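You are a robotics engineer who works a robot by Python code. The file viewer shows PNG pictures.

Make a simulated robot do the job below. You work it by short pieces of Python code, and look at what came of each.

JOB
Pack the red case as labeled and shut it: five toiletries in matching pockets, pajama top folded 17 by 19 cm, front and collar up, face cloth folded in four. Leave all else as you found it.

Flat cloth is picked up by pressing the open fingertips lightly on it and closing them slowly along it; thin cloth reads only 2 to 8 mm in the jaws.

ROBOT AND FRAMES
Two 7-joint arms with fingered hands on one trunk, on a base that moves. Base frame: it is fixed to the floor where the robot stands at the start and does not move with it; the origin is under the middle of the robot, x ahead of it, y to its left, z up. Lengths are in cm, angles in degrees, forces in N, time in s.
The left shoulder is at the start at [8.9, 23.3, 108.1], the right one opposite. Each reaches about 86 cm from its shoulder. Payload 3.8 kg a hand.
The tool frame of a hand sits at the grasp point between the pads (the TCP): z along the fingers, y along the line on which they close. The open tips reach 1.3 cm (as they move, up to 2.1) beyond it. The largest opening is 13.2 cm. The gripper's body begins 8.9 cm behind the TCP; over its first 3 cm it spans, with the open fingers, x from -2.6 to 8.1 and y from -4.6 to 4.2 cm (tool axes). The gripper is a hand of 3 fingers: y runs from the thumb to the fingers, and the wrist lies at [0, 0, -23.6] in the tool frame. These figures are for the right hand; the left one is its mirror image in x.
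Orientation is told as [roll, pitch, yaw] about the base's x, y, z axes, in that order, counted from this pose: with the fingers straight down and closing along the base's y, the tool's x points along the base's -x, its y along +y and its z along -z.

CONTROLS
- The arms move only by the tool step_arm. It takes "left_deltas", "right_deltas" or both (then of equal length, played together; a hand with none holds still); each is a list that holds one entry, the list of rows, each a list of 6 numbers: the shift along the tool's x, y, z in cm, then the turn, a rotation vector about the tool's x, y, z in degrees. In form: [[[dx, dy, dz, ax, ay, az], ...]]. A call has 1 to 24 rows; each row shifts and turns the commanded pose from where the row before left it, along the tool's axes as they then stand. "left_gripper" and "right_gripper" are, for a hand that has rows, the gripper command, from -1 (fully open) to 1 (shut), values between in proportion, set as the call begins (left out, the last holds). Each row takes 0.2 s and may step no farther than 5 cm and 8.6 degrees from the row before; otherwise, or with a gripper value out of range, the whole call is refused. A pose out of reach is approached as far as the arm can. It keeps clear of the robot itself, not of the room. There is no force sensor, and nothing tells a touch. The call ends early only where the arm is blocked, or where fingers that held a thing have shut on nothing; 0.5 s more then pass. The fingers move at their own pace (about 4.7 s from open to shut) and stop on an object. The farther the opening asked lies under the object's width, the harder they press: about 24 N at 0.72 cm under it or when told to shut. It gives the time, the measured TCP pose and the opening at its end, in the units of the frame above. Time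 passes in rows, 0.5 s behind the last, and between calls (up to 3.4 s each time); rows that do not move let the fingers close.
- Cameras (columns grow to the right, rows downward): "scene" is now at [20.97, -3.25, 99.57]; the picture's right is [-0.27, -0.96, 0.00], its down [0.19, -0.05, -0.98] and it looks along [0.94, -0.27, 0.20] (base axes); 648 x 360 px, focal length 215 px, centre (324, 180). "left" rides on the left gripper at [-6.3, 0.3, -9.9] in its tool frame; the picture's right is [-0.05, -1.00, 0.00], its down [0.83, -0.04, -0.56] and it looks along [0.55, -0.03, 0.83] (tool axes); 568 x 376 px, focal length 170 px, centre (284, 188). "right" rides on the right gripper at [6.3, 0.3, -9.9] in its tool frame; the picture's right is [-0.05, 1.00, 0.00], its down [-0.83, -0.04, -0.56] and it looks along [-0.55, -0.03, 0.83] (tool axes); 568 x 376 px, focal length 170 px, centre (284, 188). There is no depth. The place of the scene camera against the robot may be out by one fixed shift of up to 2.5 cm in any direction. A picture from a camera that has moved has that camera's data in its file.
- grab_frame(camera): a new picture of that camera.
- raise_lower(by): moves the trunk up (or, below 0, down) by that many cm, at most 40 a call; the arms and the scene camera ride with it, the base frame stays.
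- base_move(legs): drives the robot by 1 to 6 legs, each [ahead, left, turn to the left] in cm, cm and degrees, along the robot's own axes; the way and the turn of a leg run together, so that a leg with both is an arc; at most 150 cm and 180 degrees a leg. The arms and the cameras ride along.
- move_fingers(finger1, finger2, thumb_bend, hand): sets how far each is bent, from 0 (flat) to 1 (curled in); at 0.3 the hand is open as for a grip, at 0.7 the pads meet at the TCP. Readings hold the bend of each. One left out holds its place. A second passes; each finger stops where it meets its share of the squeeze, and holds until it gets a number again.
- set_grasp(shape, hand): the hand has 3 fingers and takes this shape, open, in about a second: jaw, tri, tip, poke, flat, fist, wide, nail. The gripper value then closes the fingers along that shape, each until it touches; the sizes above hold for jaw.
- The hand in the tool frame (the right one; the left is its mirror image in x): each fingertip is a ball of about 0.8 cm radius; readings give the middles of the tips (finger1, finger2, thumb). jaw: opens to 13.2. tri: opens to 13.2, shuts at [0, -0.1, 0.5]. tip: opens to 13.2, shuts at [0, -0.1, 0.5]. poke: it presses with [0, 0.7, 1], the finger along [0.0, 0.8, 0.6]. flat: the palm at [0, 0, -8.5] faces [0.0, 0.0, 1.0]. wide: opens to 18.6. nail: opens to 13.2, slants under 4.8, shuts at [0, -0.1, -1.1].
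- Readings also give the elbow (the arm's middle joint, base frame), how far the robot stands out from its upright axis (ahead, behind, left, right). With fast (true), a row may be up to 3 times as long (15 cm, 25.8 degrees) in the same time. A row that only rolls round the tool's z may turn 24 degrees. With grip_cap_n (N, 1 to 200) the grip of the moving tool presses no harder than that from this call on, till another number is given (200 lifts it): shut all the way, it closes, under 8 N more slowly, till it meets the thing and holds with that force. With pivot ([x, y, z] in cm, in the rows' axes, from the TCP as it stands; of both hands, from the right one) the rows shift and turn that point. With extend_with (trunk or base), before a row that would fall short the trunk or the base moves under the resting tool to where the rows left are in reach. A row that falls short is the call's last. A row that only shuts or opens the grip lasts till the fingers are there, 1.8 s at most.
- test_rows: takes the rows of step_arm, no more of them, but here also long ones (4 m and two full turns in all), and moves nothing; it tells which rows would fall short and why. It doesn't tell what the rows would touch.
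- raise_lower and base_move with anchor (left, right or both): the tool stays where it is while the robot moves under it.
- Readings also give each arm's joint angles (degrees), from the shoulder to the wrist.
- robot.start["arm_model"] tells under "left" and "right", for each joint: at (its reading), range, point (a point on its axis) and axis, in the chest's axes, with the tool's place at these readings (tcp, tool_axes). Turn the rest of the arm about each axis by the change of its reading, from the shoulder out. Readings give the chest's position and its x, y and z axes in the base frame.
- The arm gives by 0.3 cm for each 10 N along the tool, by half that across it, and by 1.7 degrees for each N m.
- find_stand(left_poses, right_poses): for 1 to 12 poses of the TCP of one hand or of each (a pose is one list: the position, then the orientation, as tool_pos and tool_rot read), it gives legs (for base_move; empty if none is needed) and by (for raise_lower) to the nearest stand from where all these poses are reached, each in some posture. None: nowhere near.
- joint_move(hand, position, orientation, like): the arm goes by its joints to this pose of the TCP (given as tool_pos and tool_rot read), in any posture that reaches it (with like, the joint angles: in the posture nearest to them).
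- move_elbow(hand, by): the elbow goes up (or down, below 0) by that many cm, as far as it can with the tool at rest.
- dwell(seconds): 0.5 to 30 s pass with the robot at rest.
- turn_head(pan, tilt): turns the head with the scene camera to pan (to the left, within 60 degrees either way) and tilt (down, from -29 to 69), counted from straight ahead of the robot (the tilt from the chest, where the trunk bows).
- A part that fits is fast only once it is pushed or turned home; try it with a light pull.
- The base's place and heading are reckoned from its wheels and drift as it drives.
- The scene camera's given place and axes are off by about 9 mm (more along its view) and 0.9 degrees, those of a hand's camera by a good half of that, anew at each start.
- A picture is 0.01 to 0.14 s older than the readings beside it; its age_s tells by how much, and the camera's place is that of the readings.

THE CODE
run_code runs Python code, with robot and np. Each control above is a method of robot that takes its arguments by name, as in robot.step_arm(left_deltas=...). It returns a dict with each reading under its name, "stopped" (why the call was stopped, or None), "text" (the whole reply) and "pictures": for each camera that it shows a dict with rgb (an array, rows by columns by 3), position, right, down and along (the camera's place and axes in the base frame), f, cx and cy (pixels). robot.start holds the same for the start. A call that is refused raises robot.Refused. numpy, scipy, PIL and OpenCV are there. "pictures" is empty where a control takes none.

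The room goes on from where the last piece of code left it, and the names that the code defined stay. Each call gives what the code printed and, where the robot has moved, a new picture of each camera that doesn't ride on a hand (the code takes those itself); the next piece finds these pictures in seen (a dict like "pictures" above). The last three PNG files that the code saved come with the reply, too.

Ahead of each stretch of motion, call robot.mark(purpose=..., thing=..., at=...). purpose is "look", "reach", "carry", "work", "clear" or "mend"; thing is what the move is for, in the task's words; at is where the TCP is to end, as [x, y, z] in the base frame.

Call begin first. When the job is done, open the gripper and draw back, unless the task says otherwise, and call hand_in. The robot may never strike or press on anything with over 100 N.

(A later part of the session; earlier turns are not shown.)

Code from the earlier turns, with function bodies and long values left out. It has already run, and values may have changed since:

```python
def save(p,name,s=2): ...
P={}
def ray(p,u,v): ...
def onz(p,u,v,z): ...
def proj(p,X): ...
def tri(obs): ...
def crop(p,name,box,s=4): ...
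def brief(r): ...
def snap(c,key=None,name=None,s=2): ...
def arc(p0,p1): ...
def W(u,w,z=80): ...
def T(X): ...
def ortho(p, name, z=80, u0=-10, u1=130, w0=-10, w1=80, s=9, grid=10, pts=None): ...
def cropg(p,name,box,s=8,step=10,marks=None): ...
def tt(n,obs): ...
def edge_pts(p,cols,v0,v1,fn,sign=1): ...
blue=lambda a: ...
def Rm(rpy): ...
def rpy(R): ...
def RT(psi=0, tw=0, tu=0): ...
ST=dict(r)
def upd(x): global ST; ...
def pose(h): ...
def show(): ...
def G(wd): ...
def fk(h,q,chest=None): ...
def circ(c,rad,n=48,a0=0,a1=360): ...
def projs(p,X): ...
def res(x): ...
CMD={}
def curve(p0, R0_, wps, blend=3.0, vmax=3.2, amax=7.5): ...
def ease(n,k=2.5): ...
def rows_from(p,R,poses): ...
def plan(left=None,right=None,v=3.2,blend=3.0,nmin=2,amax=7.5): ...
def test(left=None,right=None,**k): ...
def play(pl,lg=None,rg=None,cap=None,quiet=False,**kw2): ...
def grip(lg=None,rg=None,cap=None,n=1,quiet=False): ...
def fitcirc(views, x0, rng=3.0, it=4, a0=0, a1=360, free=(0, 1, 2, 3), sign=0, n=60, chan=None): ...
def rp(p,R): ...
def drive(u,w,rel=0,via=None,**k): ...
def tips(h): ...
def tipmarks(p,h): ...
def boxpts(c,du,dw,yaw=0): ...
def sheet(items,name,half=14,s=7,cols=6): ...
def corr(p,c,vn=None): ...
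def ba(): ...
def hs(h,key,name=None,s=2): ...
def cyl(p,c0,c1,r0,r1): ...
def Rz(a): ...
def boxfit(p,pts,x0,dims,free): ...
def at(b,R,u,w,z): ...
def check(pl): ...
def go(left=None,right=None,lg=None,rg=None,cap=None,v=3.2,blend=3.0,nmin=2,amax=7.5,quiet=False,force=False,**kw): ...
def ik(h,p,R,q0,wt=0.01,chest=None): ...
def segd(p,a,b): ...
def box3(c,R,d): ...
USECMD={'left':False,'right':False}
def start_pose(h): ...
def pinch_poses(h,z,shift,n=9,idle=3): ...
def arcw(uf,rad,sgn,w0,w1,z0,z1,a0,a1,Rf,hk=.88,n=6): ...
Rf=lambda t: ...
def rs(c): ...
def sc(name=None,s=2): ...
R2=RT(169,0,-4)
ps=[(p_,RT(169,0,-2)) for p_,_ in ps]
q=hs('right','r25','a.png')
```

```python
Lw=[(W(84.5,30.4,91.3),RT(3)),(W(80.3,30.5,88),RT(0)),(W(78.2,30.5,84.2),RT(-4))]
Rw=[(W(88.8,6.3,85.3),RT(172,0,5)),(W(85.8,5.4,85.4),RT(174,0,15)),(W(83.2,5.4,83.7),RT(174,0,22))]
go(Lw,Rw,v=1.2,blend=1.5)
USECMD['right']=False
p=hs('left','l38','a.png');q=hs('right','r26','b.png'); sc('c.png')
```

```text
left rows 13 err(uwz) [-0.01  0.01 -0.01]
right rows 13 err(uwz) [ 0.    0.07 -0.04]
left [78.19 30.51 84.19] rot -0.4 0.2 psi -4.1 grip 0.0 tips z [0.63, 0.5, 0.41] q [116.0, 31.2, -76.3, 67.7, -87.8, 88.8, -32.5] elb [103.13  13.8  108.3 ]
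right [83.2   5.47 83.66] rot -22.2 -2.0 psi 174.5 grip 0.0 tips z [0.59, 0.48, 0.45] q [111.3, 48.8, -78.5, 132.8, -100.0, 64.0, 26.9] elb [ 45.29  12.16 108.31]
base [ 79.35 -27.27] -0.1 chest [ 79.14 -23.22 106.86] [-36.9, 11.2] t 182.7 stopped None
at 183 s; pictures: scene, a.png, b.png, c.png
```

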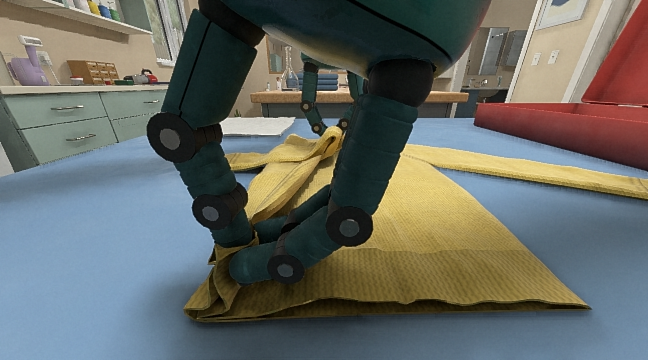

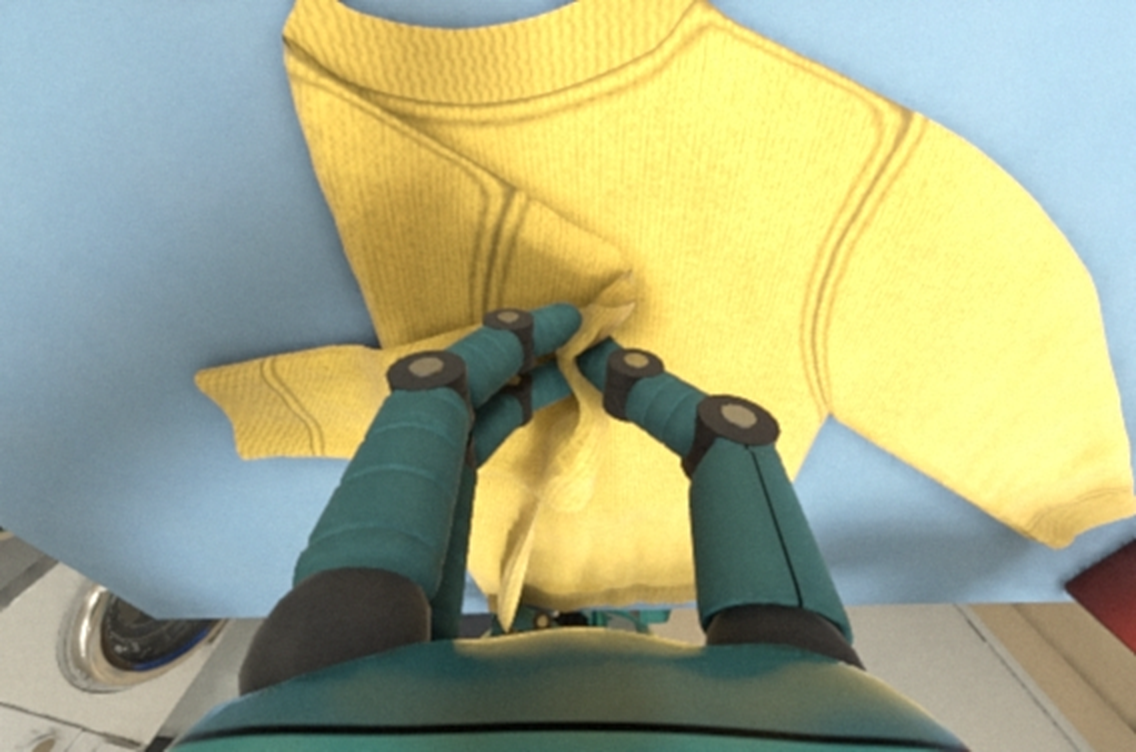

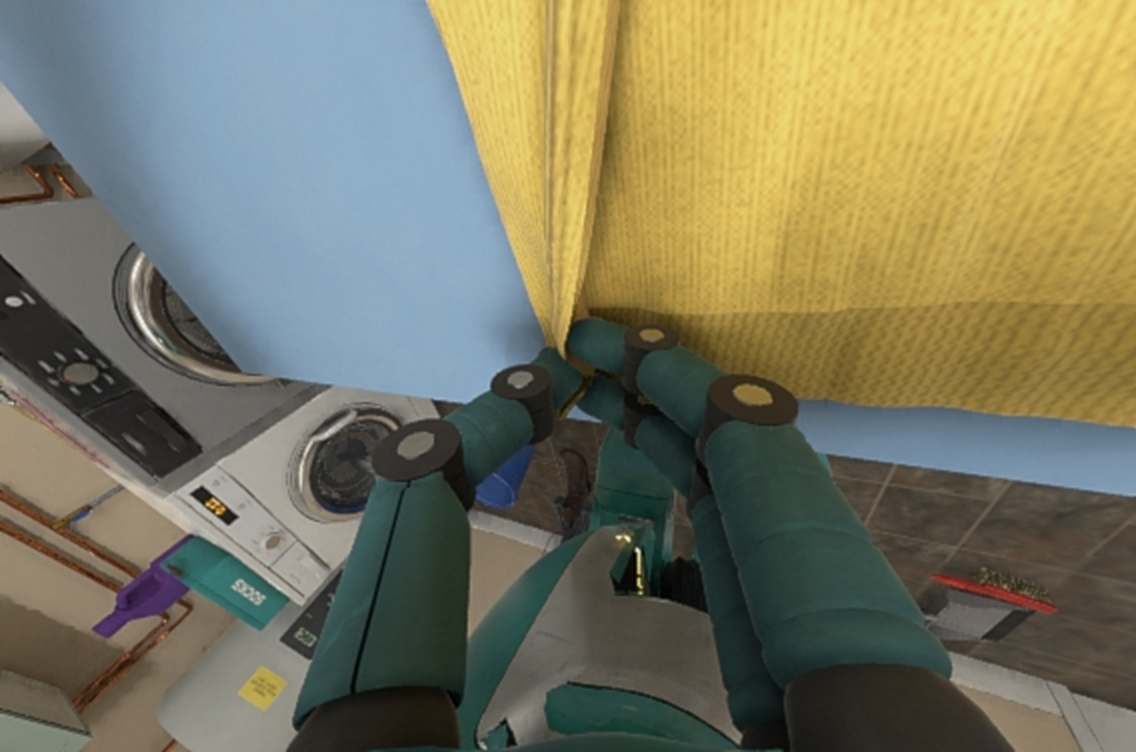

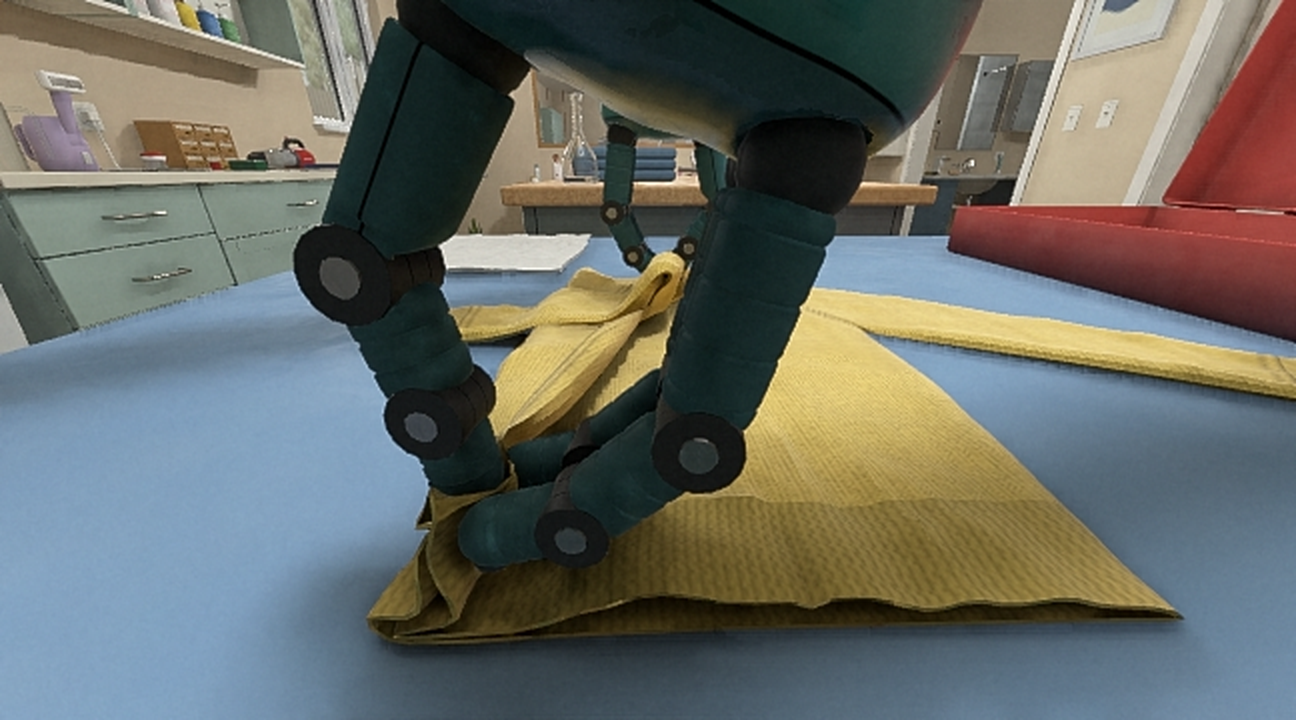

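```python
ortho(P['l38'],'a.png',z=81.3,u0=60,u1=105,w0=-2,w1=45,s=18,grid=2)
ortho(P['r26'],'b.png',z=81.2,u0=60,u1=96,w0=-2,w1=20,s=24,grid=2)
S=sc(); print(T(onz(S,186,314,81.0)),T(onz(S,591,308,80.7)),T(onz(S,200,321,80.5)))
```

```text
[85.93  2.72 81.  ] [66.34  3.39 80.7 ] [85.41  2.73 80.5 ]
at 183 s; pictures: a.png, b.png
```

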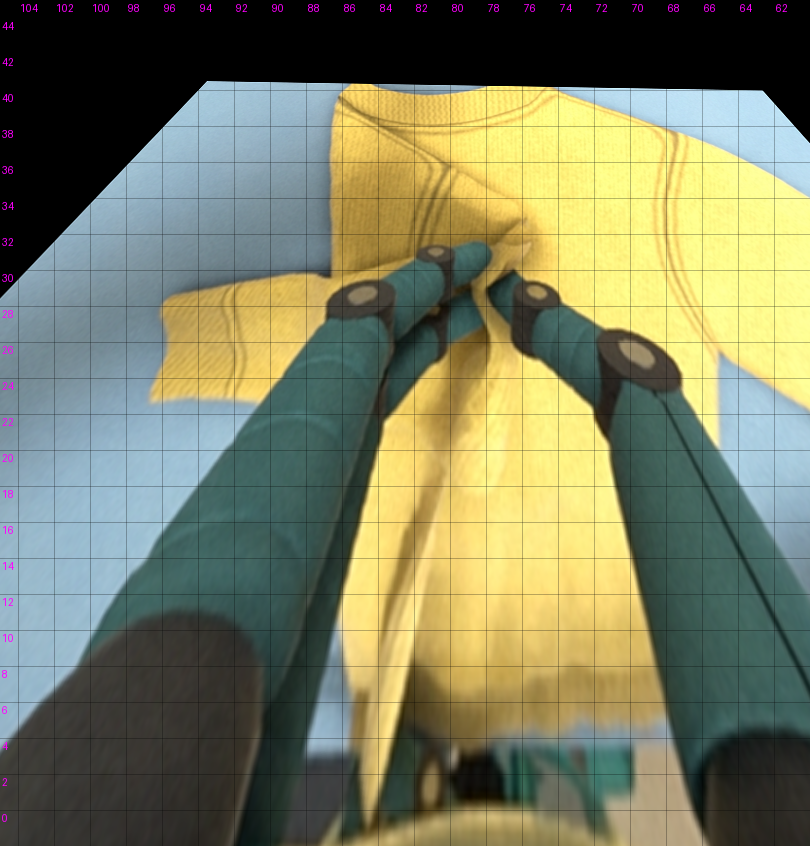

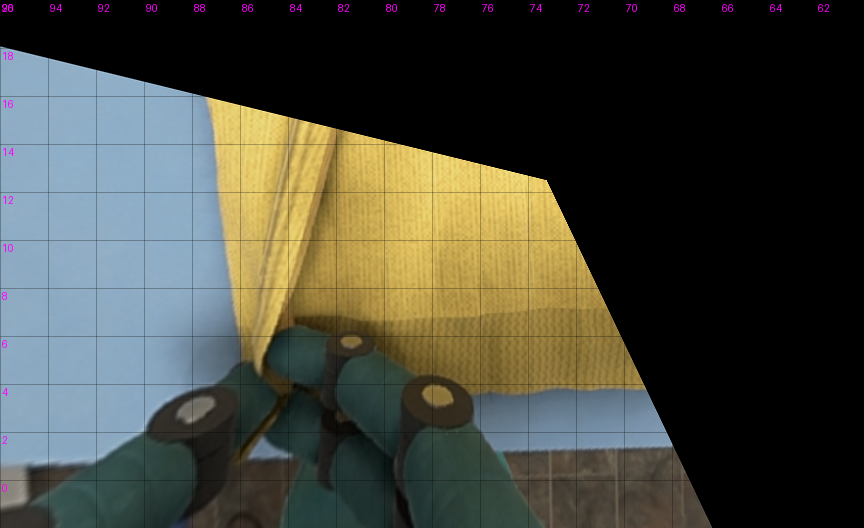

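```python
go([(W(81.2,30.8,84.0),RT(-4))],[(W(85.0,5.4,83.7),RT(174,0,22))],v=.8)
p=hs('left','l39');q=hs('right','r27'); S=sc('c.png')
ortho(p,'a.png',z=81.3,u0=60,u1=105,w0=-2,w1=45,s=18,grid=2)
ortho(q,'b.png',z=81.2,u0=60,u1=96,w0=-2,w1=20,s=24,grid=2)
```

```text
left rows 7 err(uwz) [-0.01 -0.02  0.01]
right rows 7 err(uwz) [-0.04  0.02 -0.03]
left [81.19 30.78 84.01] rot 0.2 -0.3 psi -4.1 grip 0.0 tips z [0.63, 0.5, 0.41] q [114.9, 35.7, -76.5, 71.9, -88.3, 88.5, -33.1] elb [105.8   13.65 108.3 ]
right [84.96  5.42 83.67] rot -21.8 -2.3 psi 174.5 grip 0.0 tips z [0.59, 0.48, 0.45] q [112.2, 45.1, -78.4, 130.2, -99.7, 64.8, 27.9] elb [ 47.31  12.76 108.2 ]
base [ 79.35 -27.27] -0.1 chest [ 79.14 -23.22 106.86] [-36.9, 11.2] t 184.4 stopped None
at 184 s; pictures: scene, c.png, a.png, b.png
```

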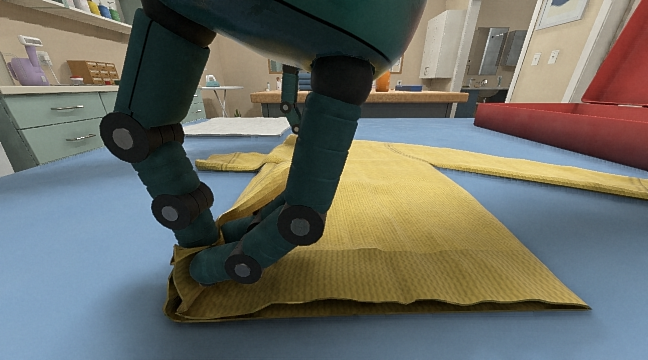

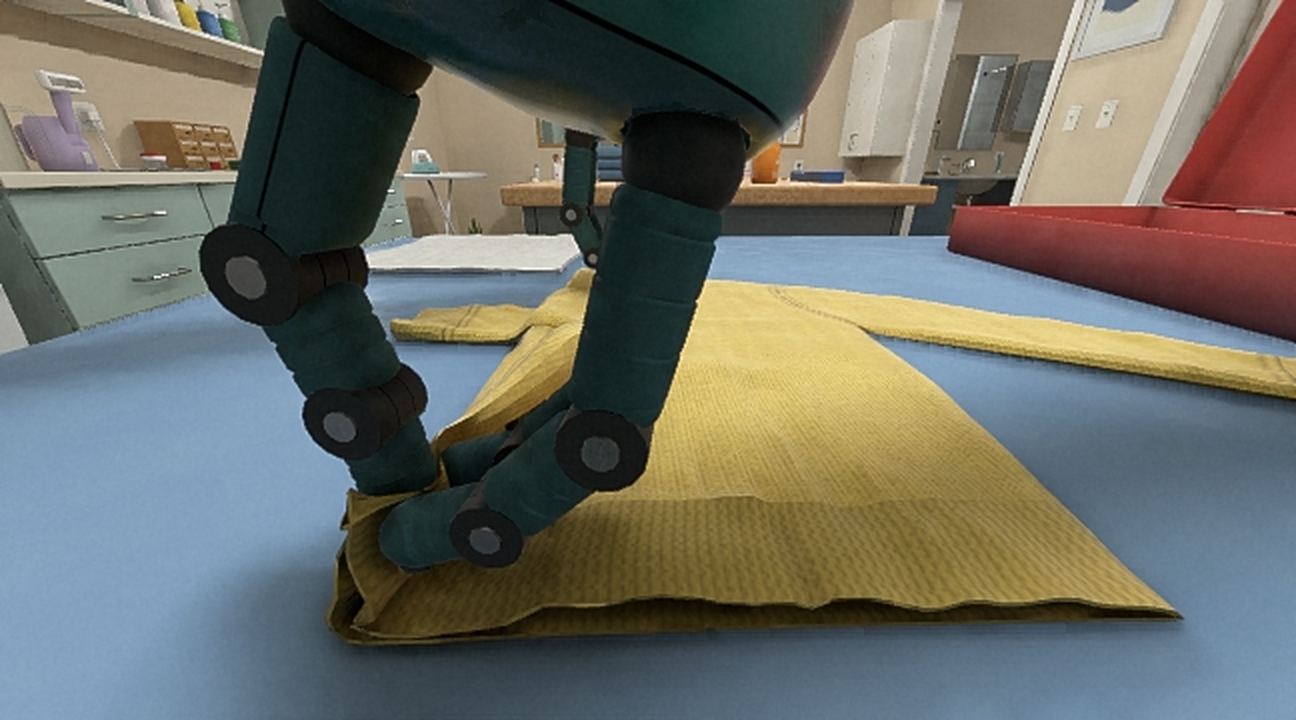

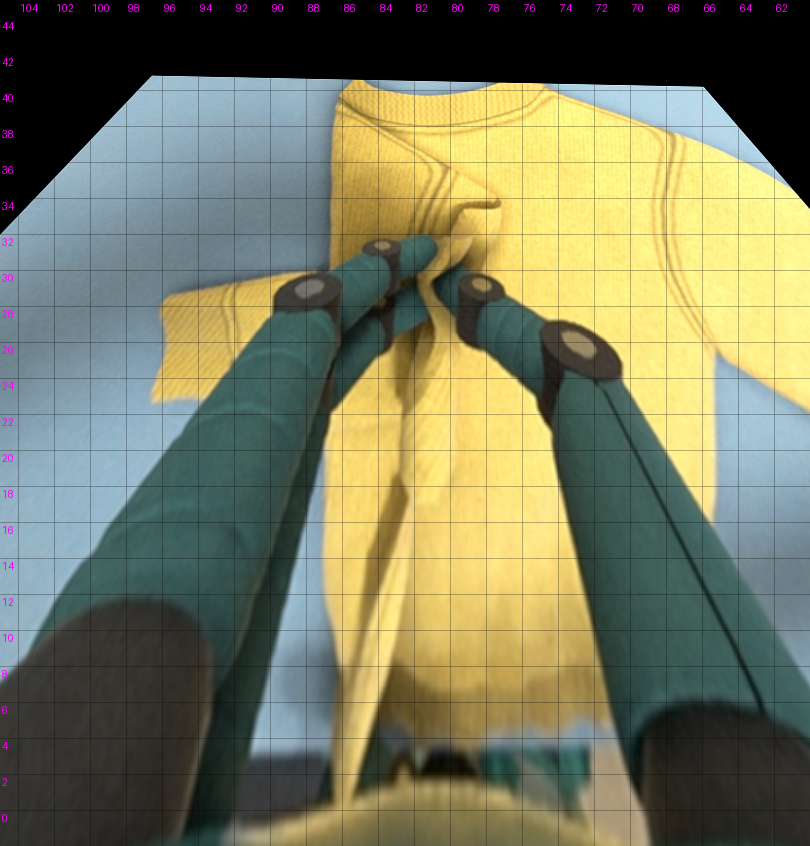

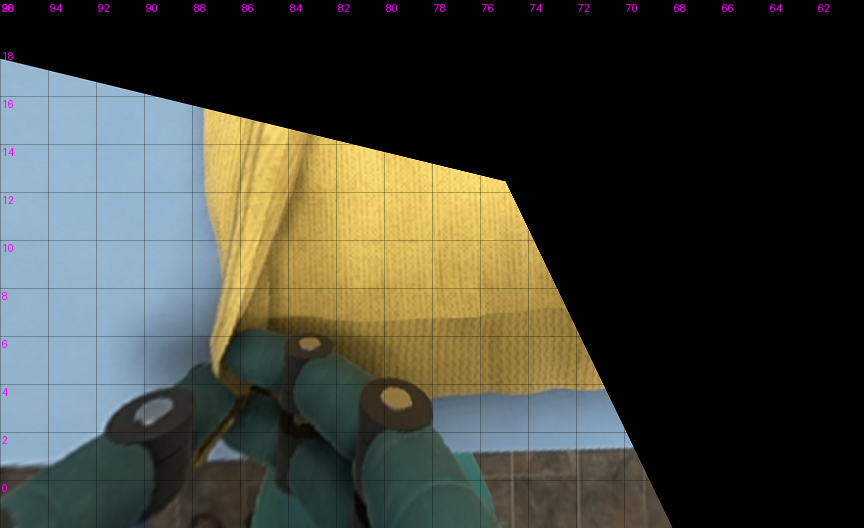

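```python
robot.mark(purpose='mend',thing='pajama top, left side fold',at=W(80,30.6,83.6).tolist())
go([(W(85,30.5,88.5),RT(0)),(W(91,30.4,91.2),RT(4))],[(W(87,5.6,84.8),RT(176,0,10)),(W(89.6,5.6,84.6),RT(178,0,0))],v=1.3,blend=2,quiet=True)
p=hs('left','l40'); S=sc('c.png'); ortho(p,'a.png',z=81.0,u0=60,u1=105,w0=-2,w1=45,s=18,grid=2)
q=hs('right','r28'); ortho(q,'b.png',z=81.0,u0=60,u1=96,w0=-2,w1=20,s=24,grid=2)
```

```text
at 187 s; pictures: scene, c.png, a.png, b.png
```

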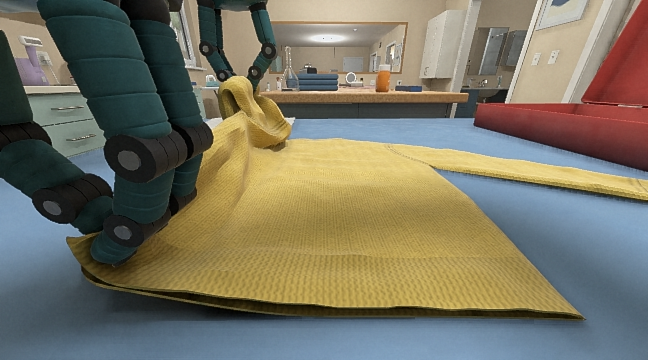

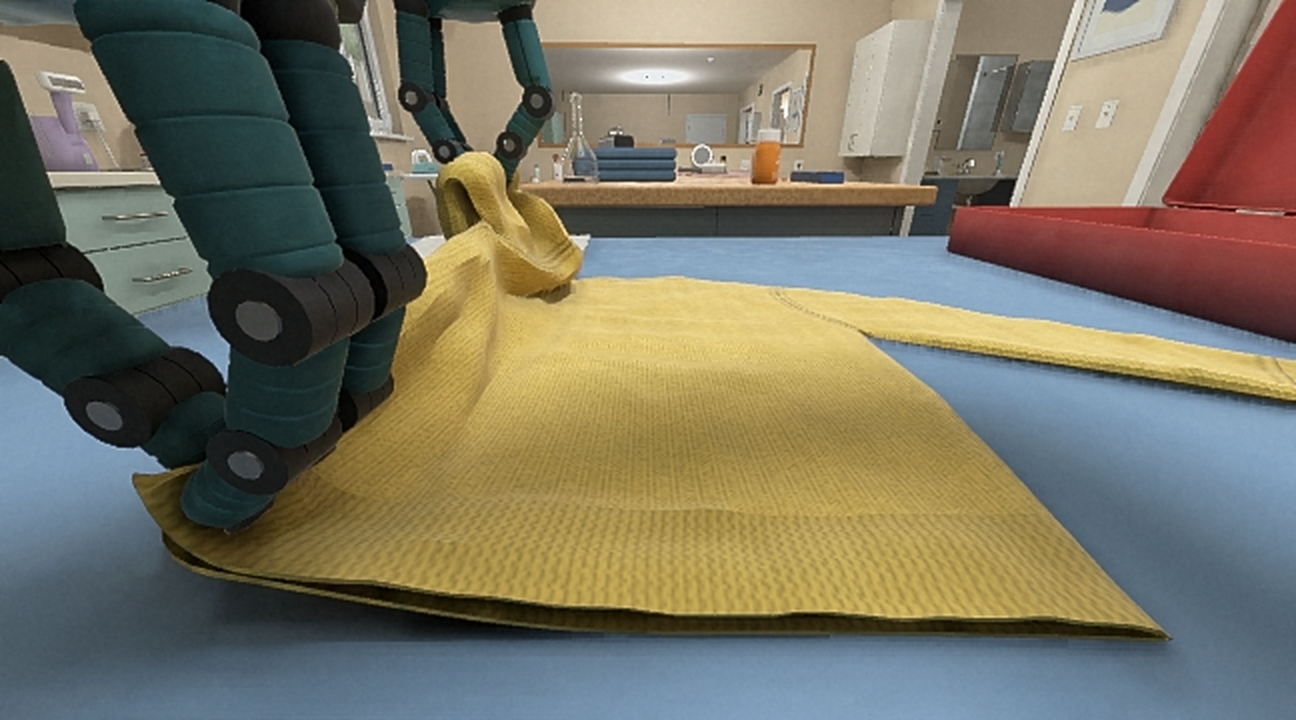

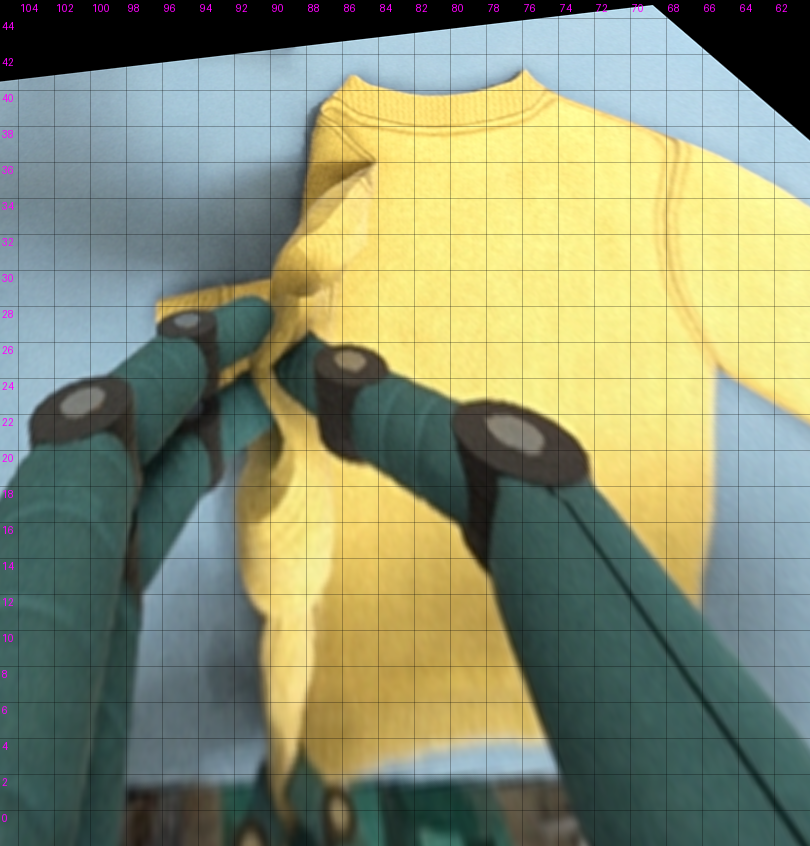

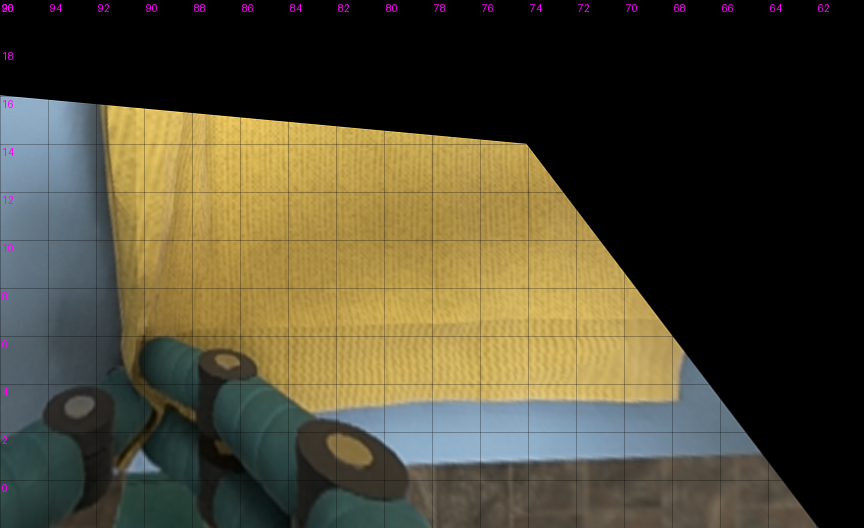

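```python
go([(W(88.6,30.3,90.0),RT(2)),(W(80.0,30.2,83.7),RT(-4))],[(W(88.3,5.1,84.5),RT(177,0,6)),(W(84.8,4.9,83.4),RT(174,0,22))],v=1.1,blend=1.5)
p=hs('left','l41'); S=sc('c.png'); ortho(p,'a.png',z=81.2,u0=60,u1=105,w0=-2,w1=45,s=18,grid=2)
q=hs('right','r29'); ortho(q,'b.png',z=81.2,u0=60,u1=96,w0=-2,w1=20,s=24,grid=2)
```

```text
left rows 15 err(uwz) [0.12 0.04 0.  ]
right rows 15 err(uwz) [ 0.08 -0.01  0.02]
left [80.12 30.24 83.7 ] rot 0.3 0.1 psi -3.8 grip 0.0 tips z [0.63, 0.5, 0.41] q [114.4, 34.0, -75.9, 71.3, -88.9, 89.0, -31.8] elb [104.87  13.67 107.91]
right [84.88  4.89 83.42] rot -21.9 -2.2 psi 174.7 grip 0.0 tips z [0.59, 0.48, 0.45] q [111.7, 45.0, -78.9, 131.2, -101.0, 64.6, 28.9] elb [ 47.31  12.74 108.  ]
base [ 79.35 -27.27] -0.1 chest [ 79.15 -23.25 106.94] [-36.9, 11.2] t 191.0 stopped None
at 191 s; pictures: scene, c.png, a.png, b.png
```

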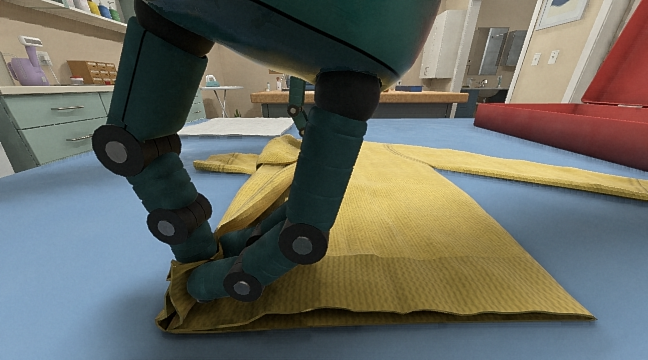

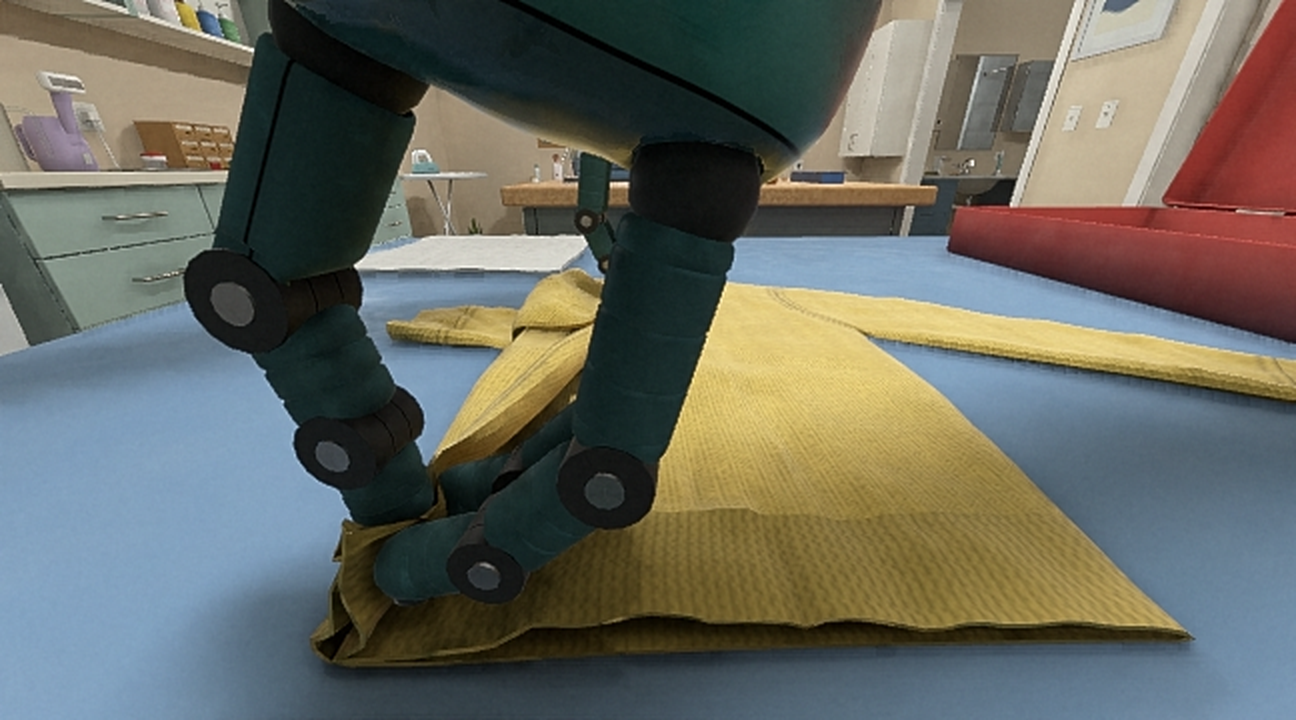

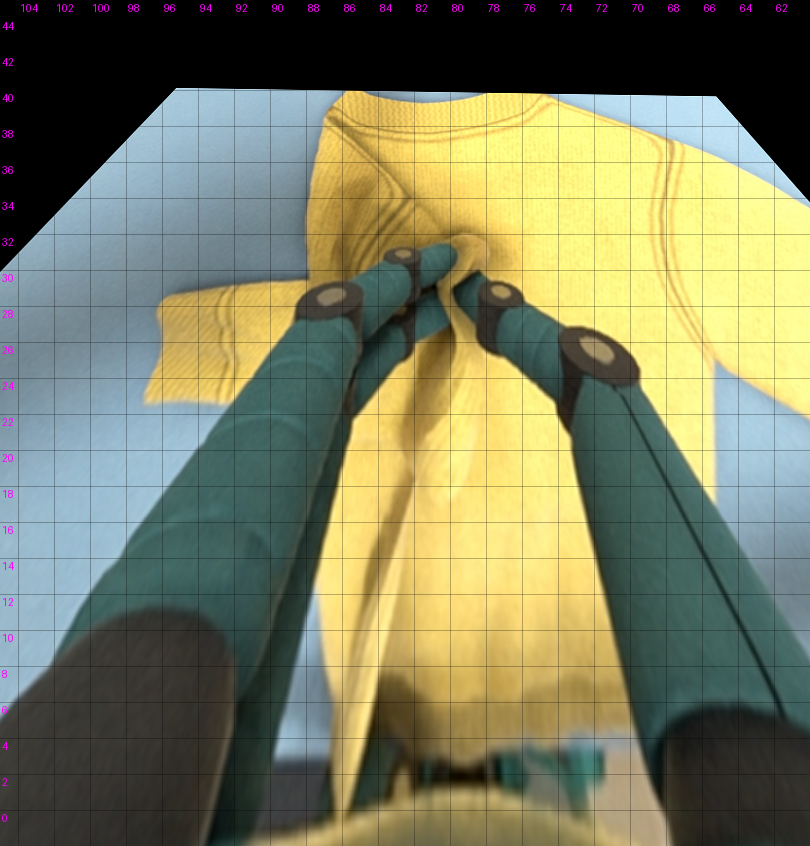

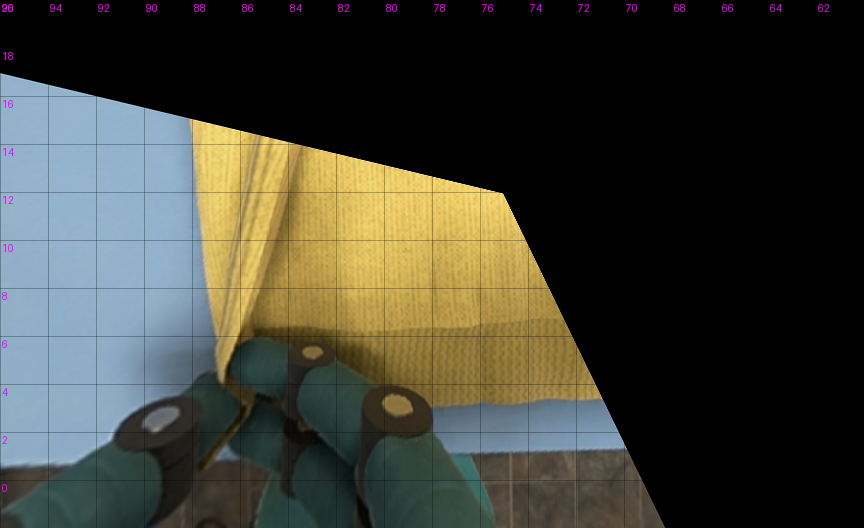

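```python
robot.mark(purpose='clear',thing='pajama top',at=W(90,32,96).tolist())
go([(W(79.6,30.2,84.0),RT(-4))],[(W(83.8,4.9,83.4),RT(174,0,12)),(W(81.0,4.9,83.3),RT(174,0,5))],lg=3.0,rg=2.4,v=.7,nmin=6,quiet=True)
go([(W(79.6,30.4,90),RT(-4)),(W(92,31,97),RT(20))],[(W(79,6,88),RT(174)),(W(66,14,97),RT(170))],lg=5.0,rg=5.0,v=2.6,blend=3)
p=hs('left','l42'); S=sc('c.png'); ortho(p,'a.png',z=81.4,u0=60,u1=105,w0=-2,w1=45,s=18,grid=2)
q=hs('right','r30'); ortho(q,'b.png',z=81.4,u0=60,u1=105,w0=-2,w1=45,s=18,grid=2)
```

```text
left rows 12 err(uwz) [-0.04 -0.02  0.  ]
right rows 12 err(uwz) [ 0.04  0.02 -0.09]
left [91.96 30.98 97.  ] rot -0.1 -0.4 psi 19.8 grip 5.02 tips z [0.48, 0.46, 0.38] q [122.4, 52.6, -71.6, 77.3, -80.4, 100.1, -16.9] elb [113.58  11.   114.78]
right [66.04 14.02 96.91] rot -0.2 -0.1 psi 169.9 grip 5.02 tips z [0.47, 0.48, 0.39] q [125.4, 69.2, -71.8, 119.7, -69.0, 93.5, 0.1] elb [ 37.24   6.17 117.49]
base [ 79.35 -27.27] -0.1 chest [ 79.17 -23.22 106.83] [-36.9, 11.2] t 195.8 stopped None
at 196 s; pictures: scene, c.png, a.png, b.png
```

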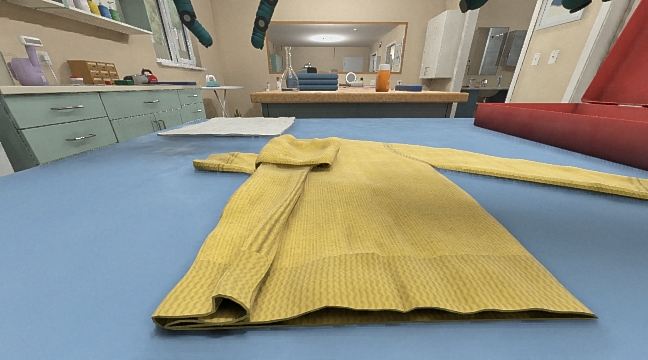

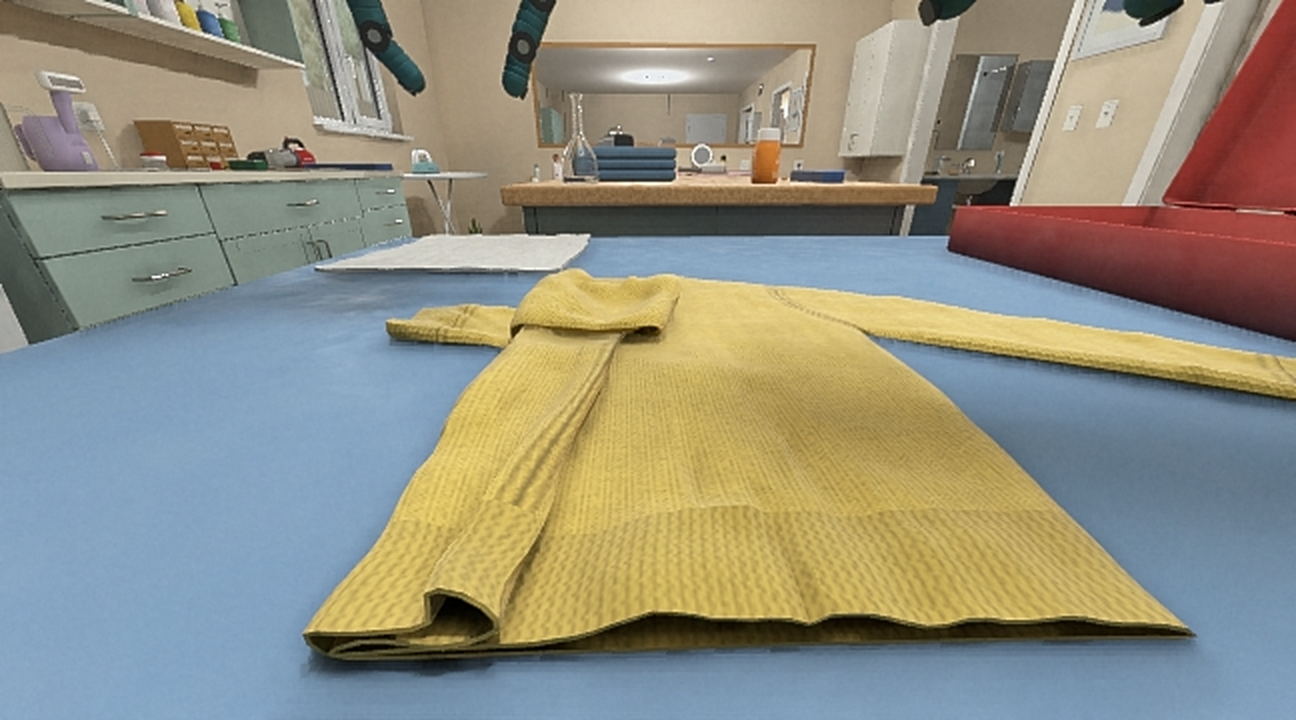

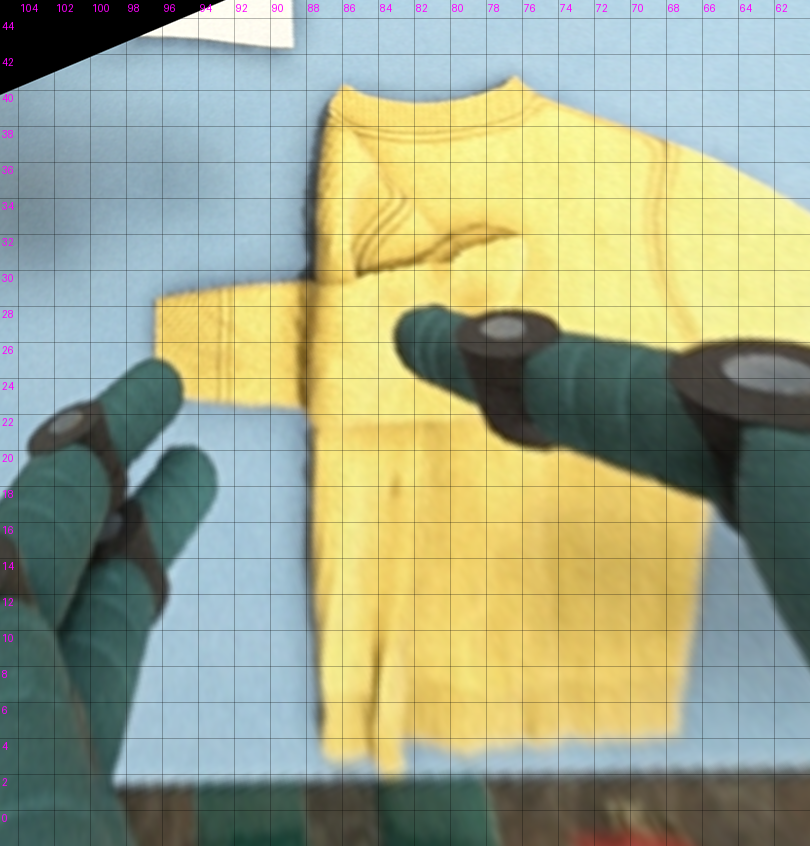

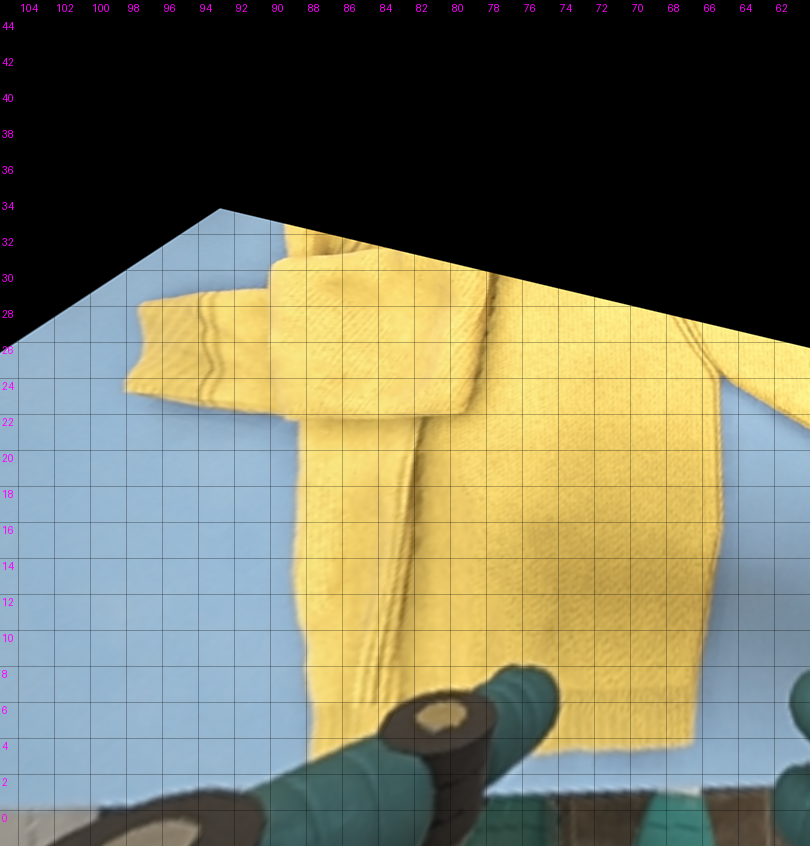

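```python
robot.mark(purpose='reach',thing='pajama top, left cuff',at=W(95.3,25.6,82).tolist())
R1=RT(0,0,3)
go([(W(95.3,25.7,86),R1),(W(95.3,25.7,81.75),R1)],lg=4.0,v=2.0,blend=2)
p=hs('left','l43','a.png')
USECMD['left']=True
robot.mark(purpose='work',thing='pajama top, left cuff',at=W(80.5,22.5,85).tolist())
play({'left':pinch_poses('left',81.8,-1.6,n=8,idle=2)},lg=0,cap=20)
p=hs('left','l44','b.png')
```

```text
left rows 11 err(uwz) [-0.12 -0.1   0.34]
left [95.18 25.6  82.09] rot 2.6 0.0 psi 0.1 grip 3.88 tips z [0.49, 0.52, 0.41] q [107.3, 59.7, -76.3, 98.2, -89.6, 87.2, -27.3] elb [119.04   9.3  108.29]
right [66.05 13.98 96.9 ] rot -0.2 0.0 psi 169.9 grip 5.02 tips z [0.47, 0.48, 0.39] q [125.4, 69.2, -71.8, 119.7, -69.0, 93.5, 0.2] elb [ 37.24   6.17 117.49]
base [ 79.35 -27.27] -0.1 chest [ 79.17 -23.26 106.83] [-36.9, 11.2] t 198.4 stopped None
left rows 10 err(uwz) [-0.05 -0.02  0.26]
left [93.65 25.68 82.06] rot 2.8 0.1 psi 0.1 grip 0.0 tips z [0.58, 0.65, 0.39] q [107.9, 57.3, -76.3, 97.2, -89.8, 87.6, -25.9] elb [117.86  10.   108.1 ]
right [66.05 13.99 96.9 ] rot -0.2 0.0 psi 169.9 grip 5.02 tips z [0.47, 0.48, 0.39] q [125.4, 69.2, -71.8, 119.7, -69.0, 93.5, 0.2] elb [ 37.24   6.17 117.49]
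base [ 79.35 -27.27] -0.1 chest [ 79.16 -23.24 106.82] [-36.9, 11.2] t 201.0 stopped None
at 201 s; pictures: scene, a.png, b.png
```

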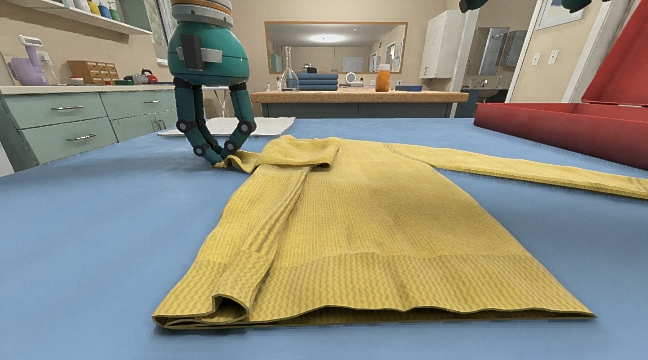

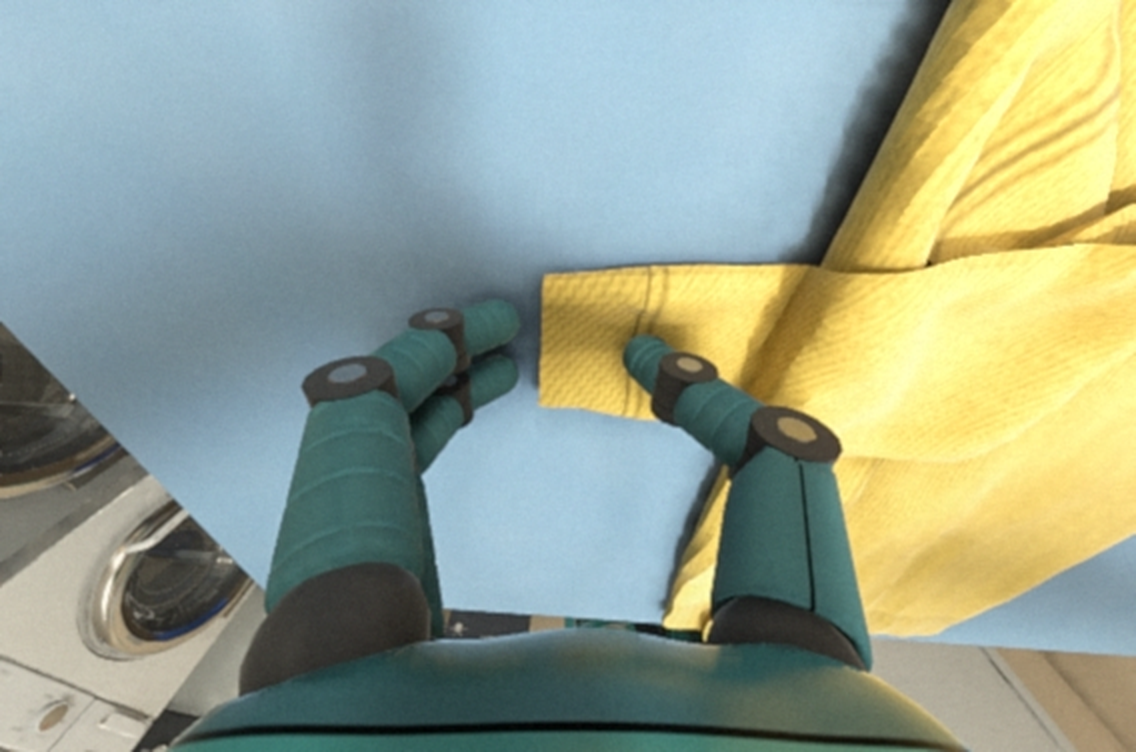

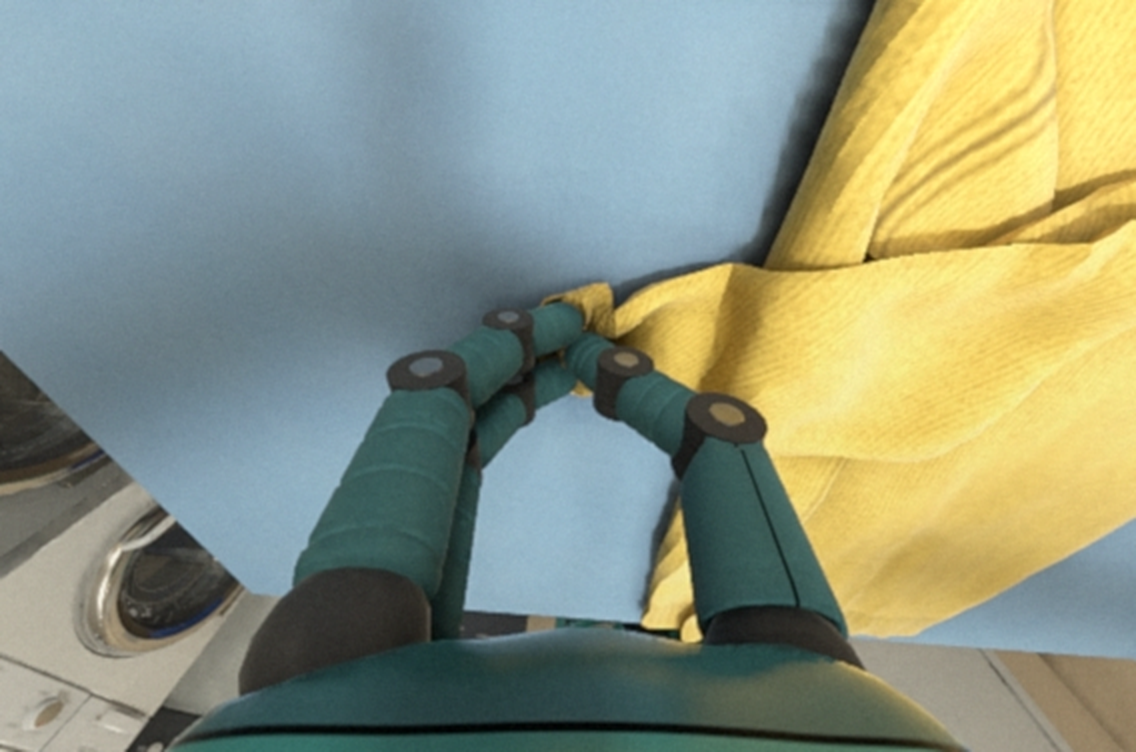

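```python
cropg(P['l44'],'a.png',(240,120,380,220),8); cropg(snap('scene'),'b.png',(180,120,300,190),9); print(ST['left_fingertips'])
```

```text
[[-1.18, 0.45, 0.58], [1.21, 0.37, 0.65], [0.09, -0.51, 0.39]]
at 201 s; pictures: a.png, b.png
```

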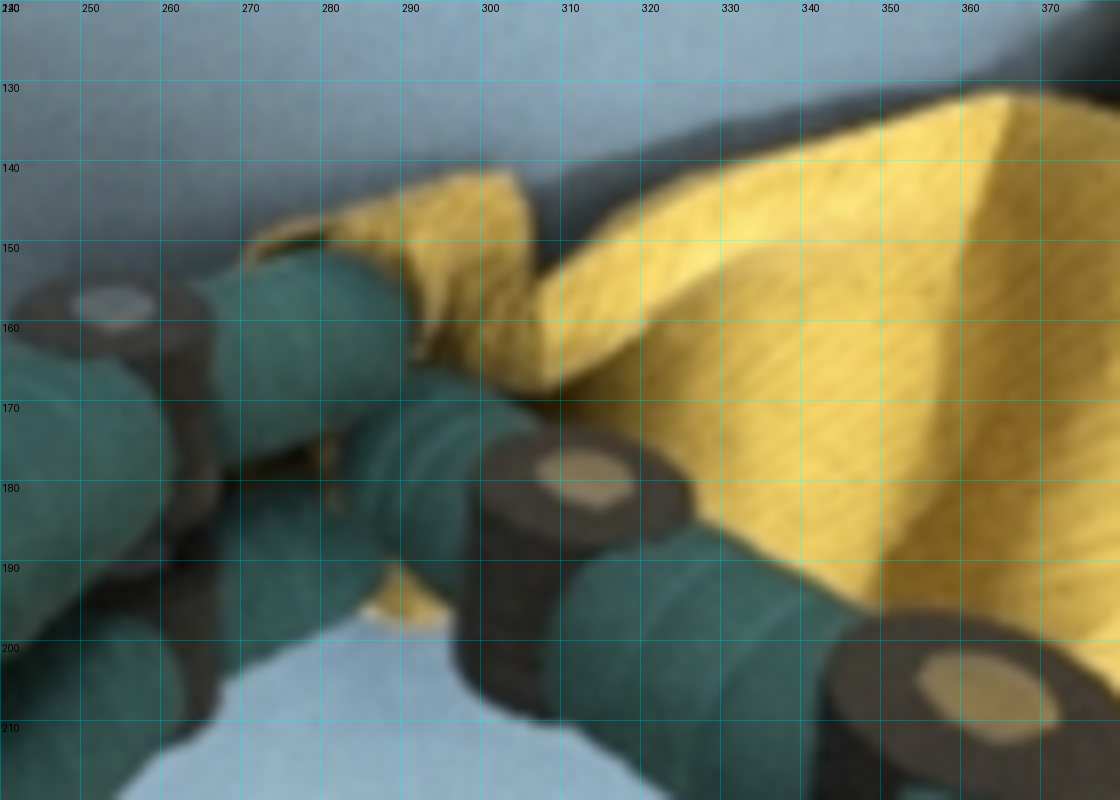

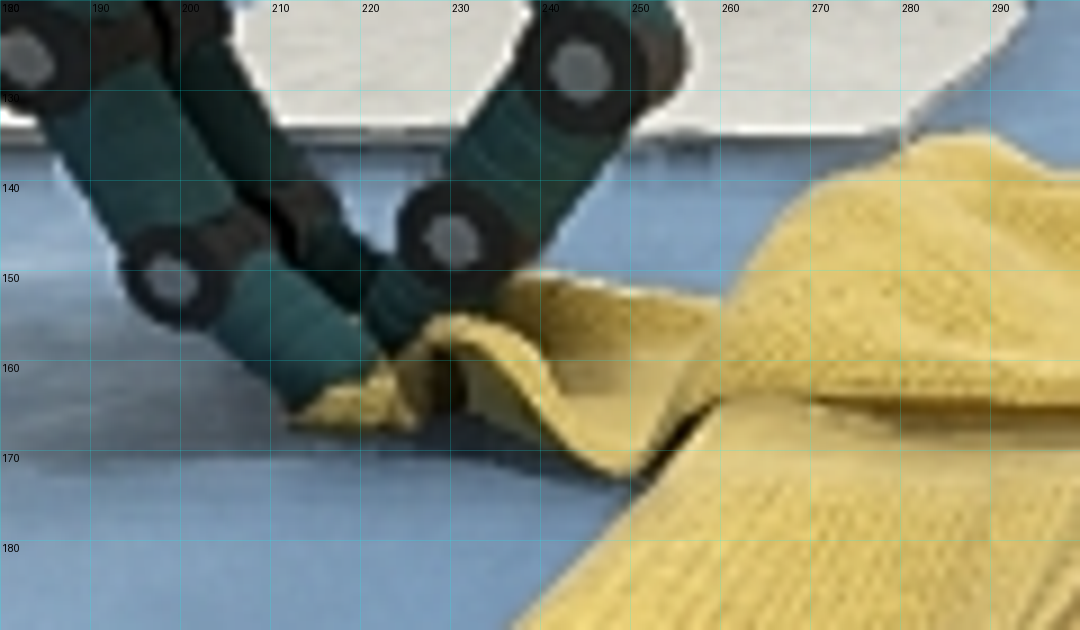

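```python
robot.mark(purpose='mend',thing='pajama top, left cuff',at=W(93,25.7,82).tolist())
go([(W(94.6,25.7,82.1),RT(0,0,2)),(W(93.8,25.7,85),RT(0,0,1))],lg=4.2,v=.9,blend=.5,nmin=7)
USECMD['left']=False
p=hs('left','l45','a.png'); ortho(p,'b.png',z=81.2,u0=82,u1=102,w0=16,w1=34,s=40,grid=1)
```

```text
left rows 7 err(uwz) [-0.07 -0.04  0.09]
left [93.73 25.66 85.09] rot 1.2 0.0 psi 0.1 grip 4.34 tips z [0.54, 0.56, 0.39] q [109.6, 59.1, -74.0, 97.8, -86.9, 89.4, -26.7] elb [118.49   9.65 109.41]
right [66.06 14.01 96.9 ] rot -0.2 0.0 psi 169.9 grip 5.02 tips z [0.47, 0.48, 0.39] q [125.4, 69.2, -71.8, 119.7, -69.0, 93.5, 0.2] elb [ 37.24   6.17 117.49]
base [ 79.35 -27.27] -0.1 chest [ 79.18 -23.22 106.82] [-36.9, 11.2] t 202.9 stopped None
at 203 s; pictures: scene, a.png, b.png
```

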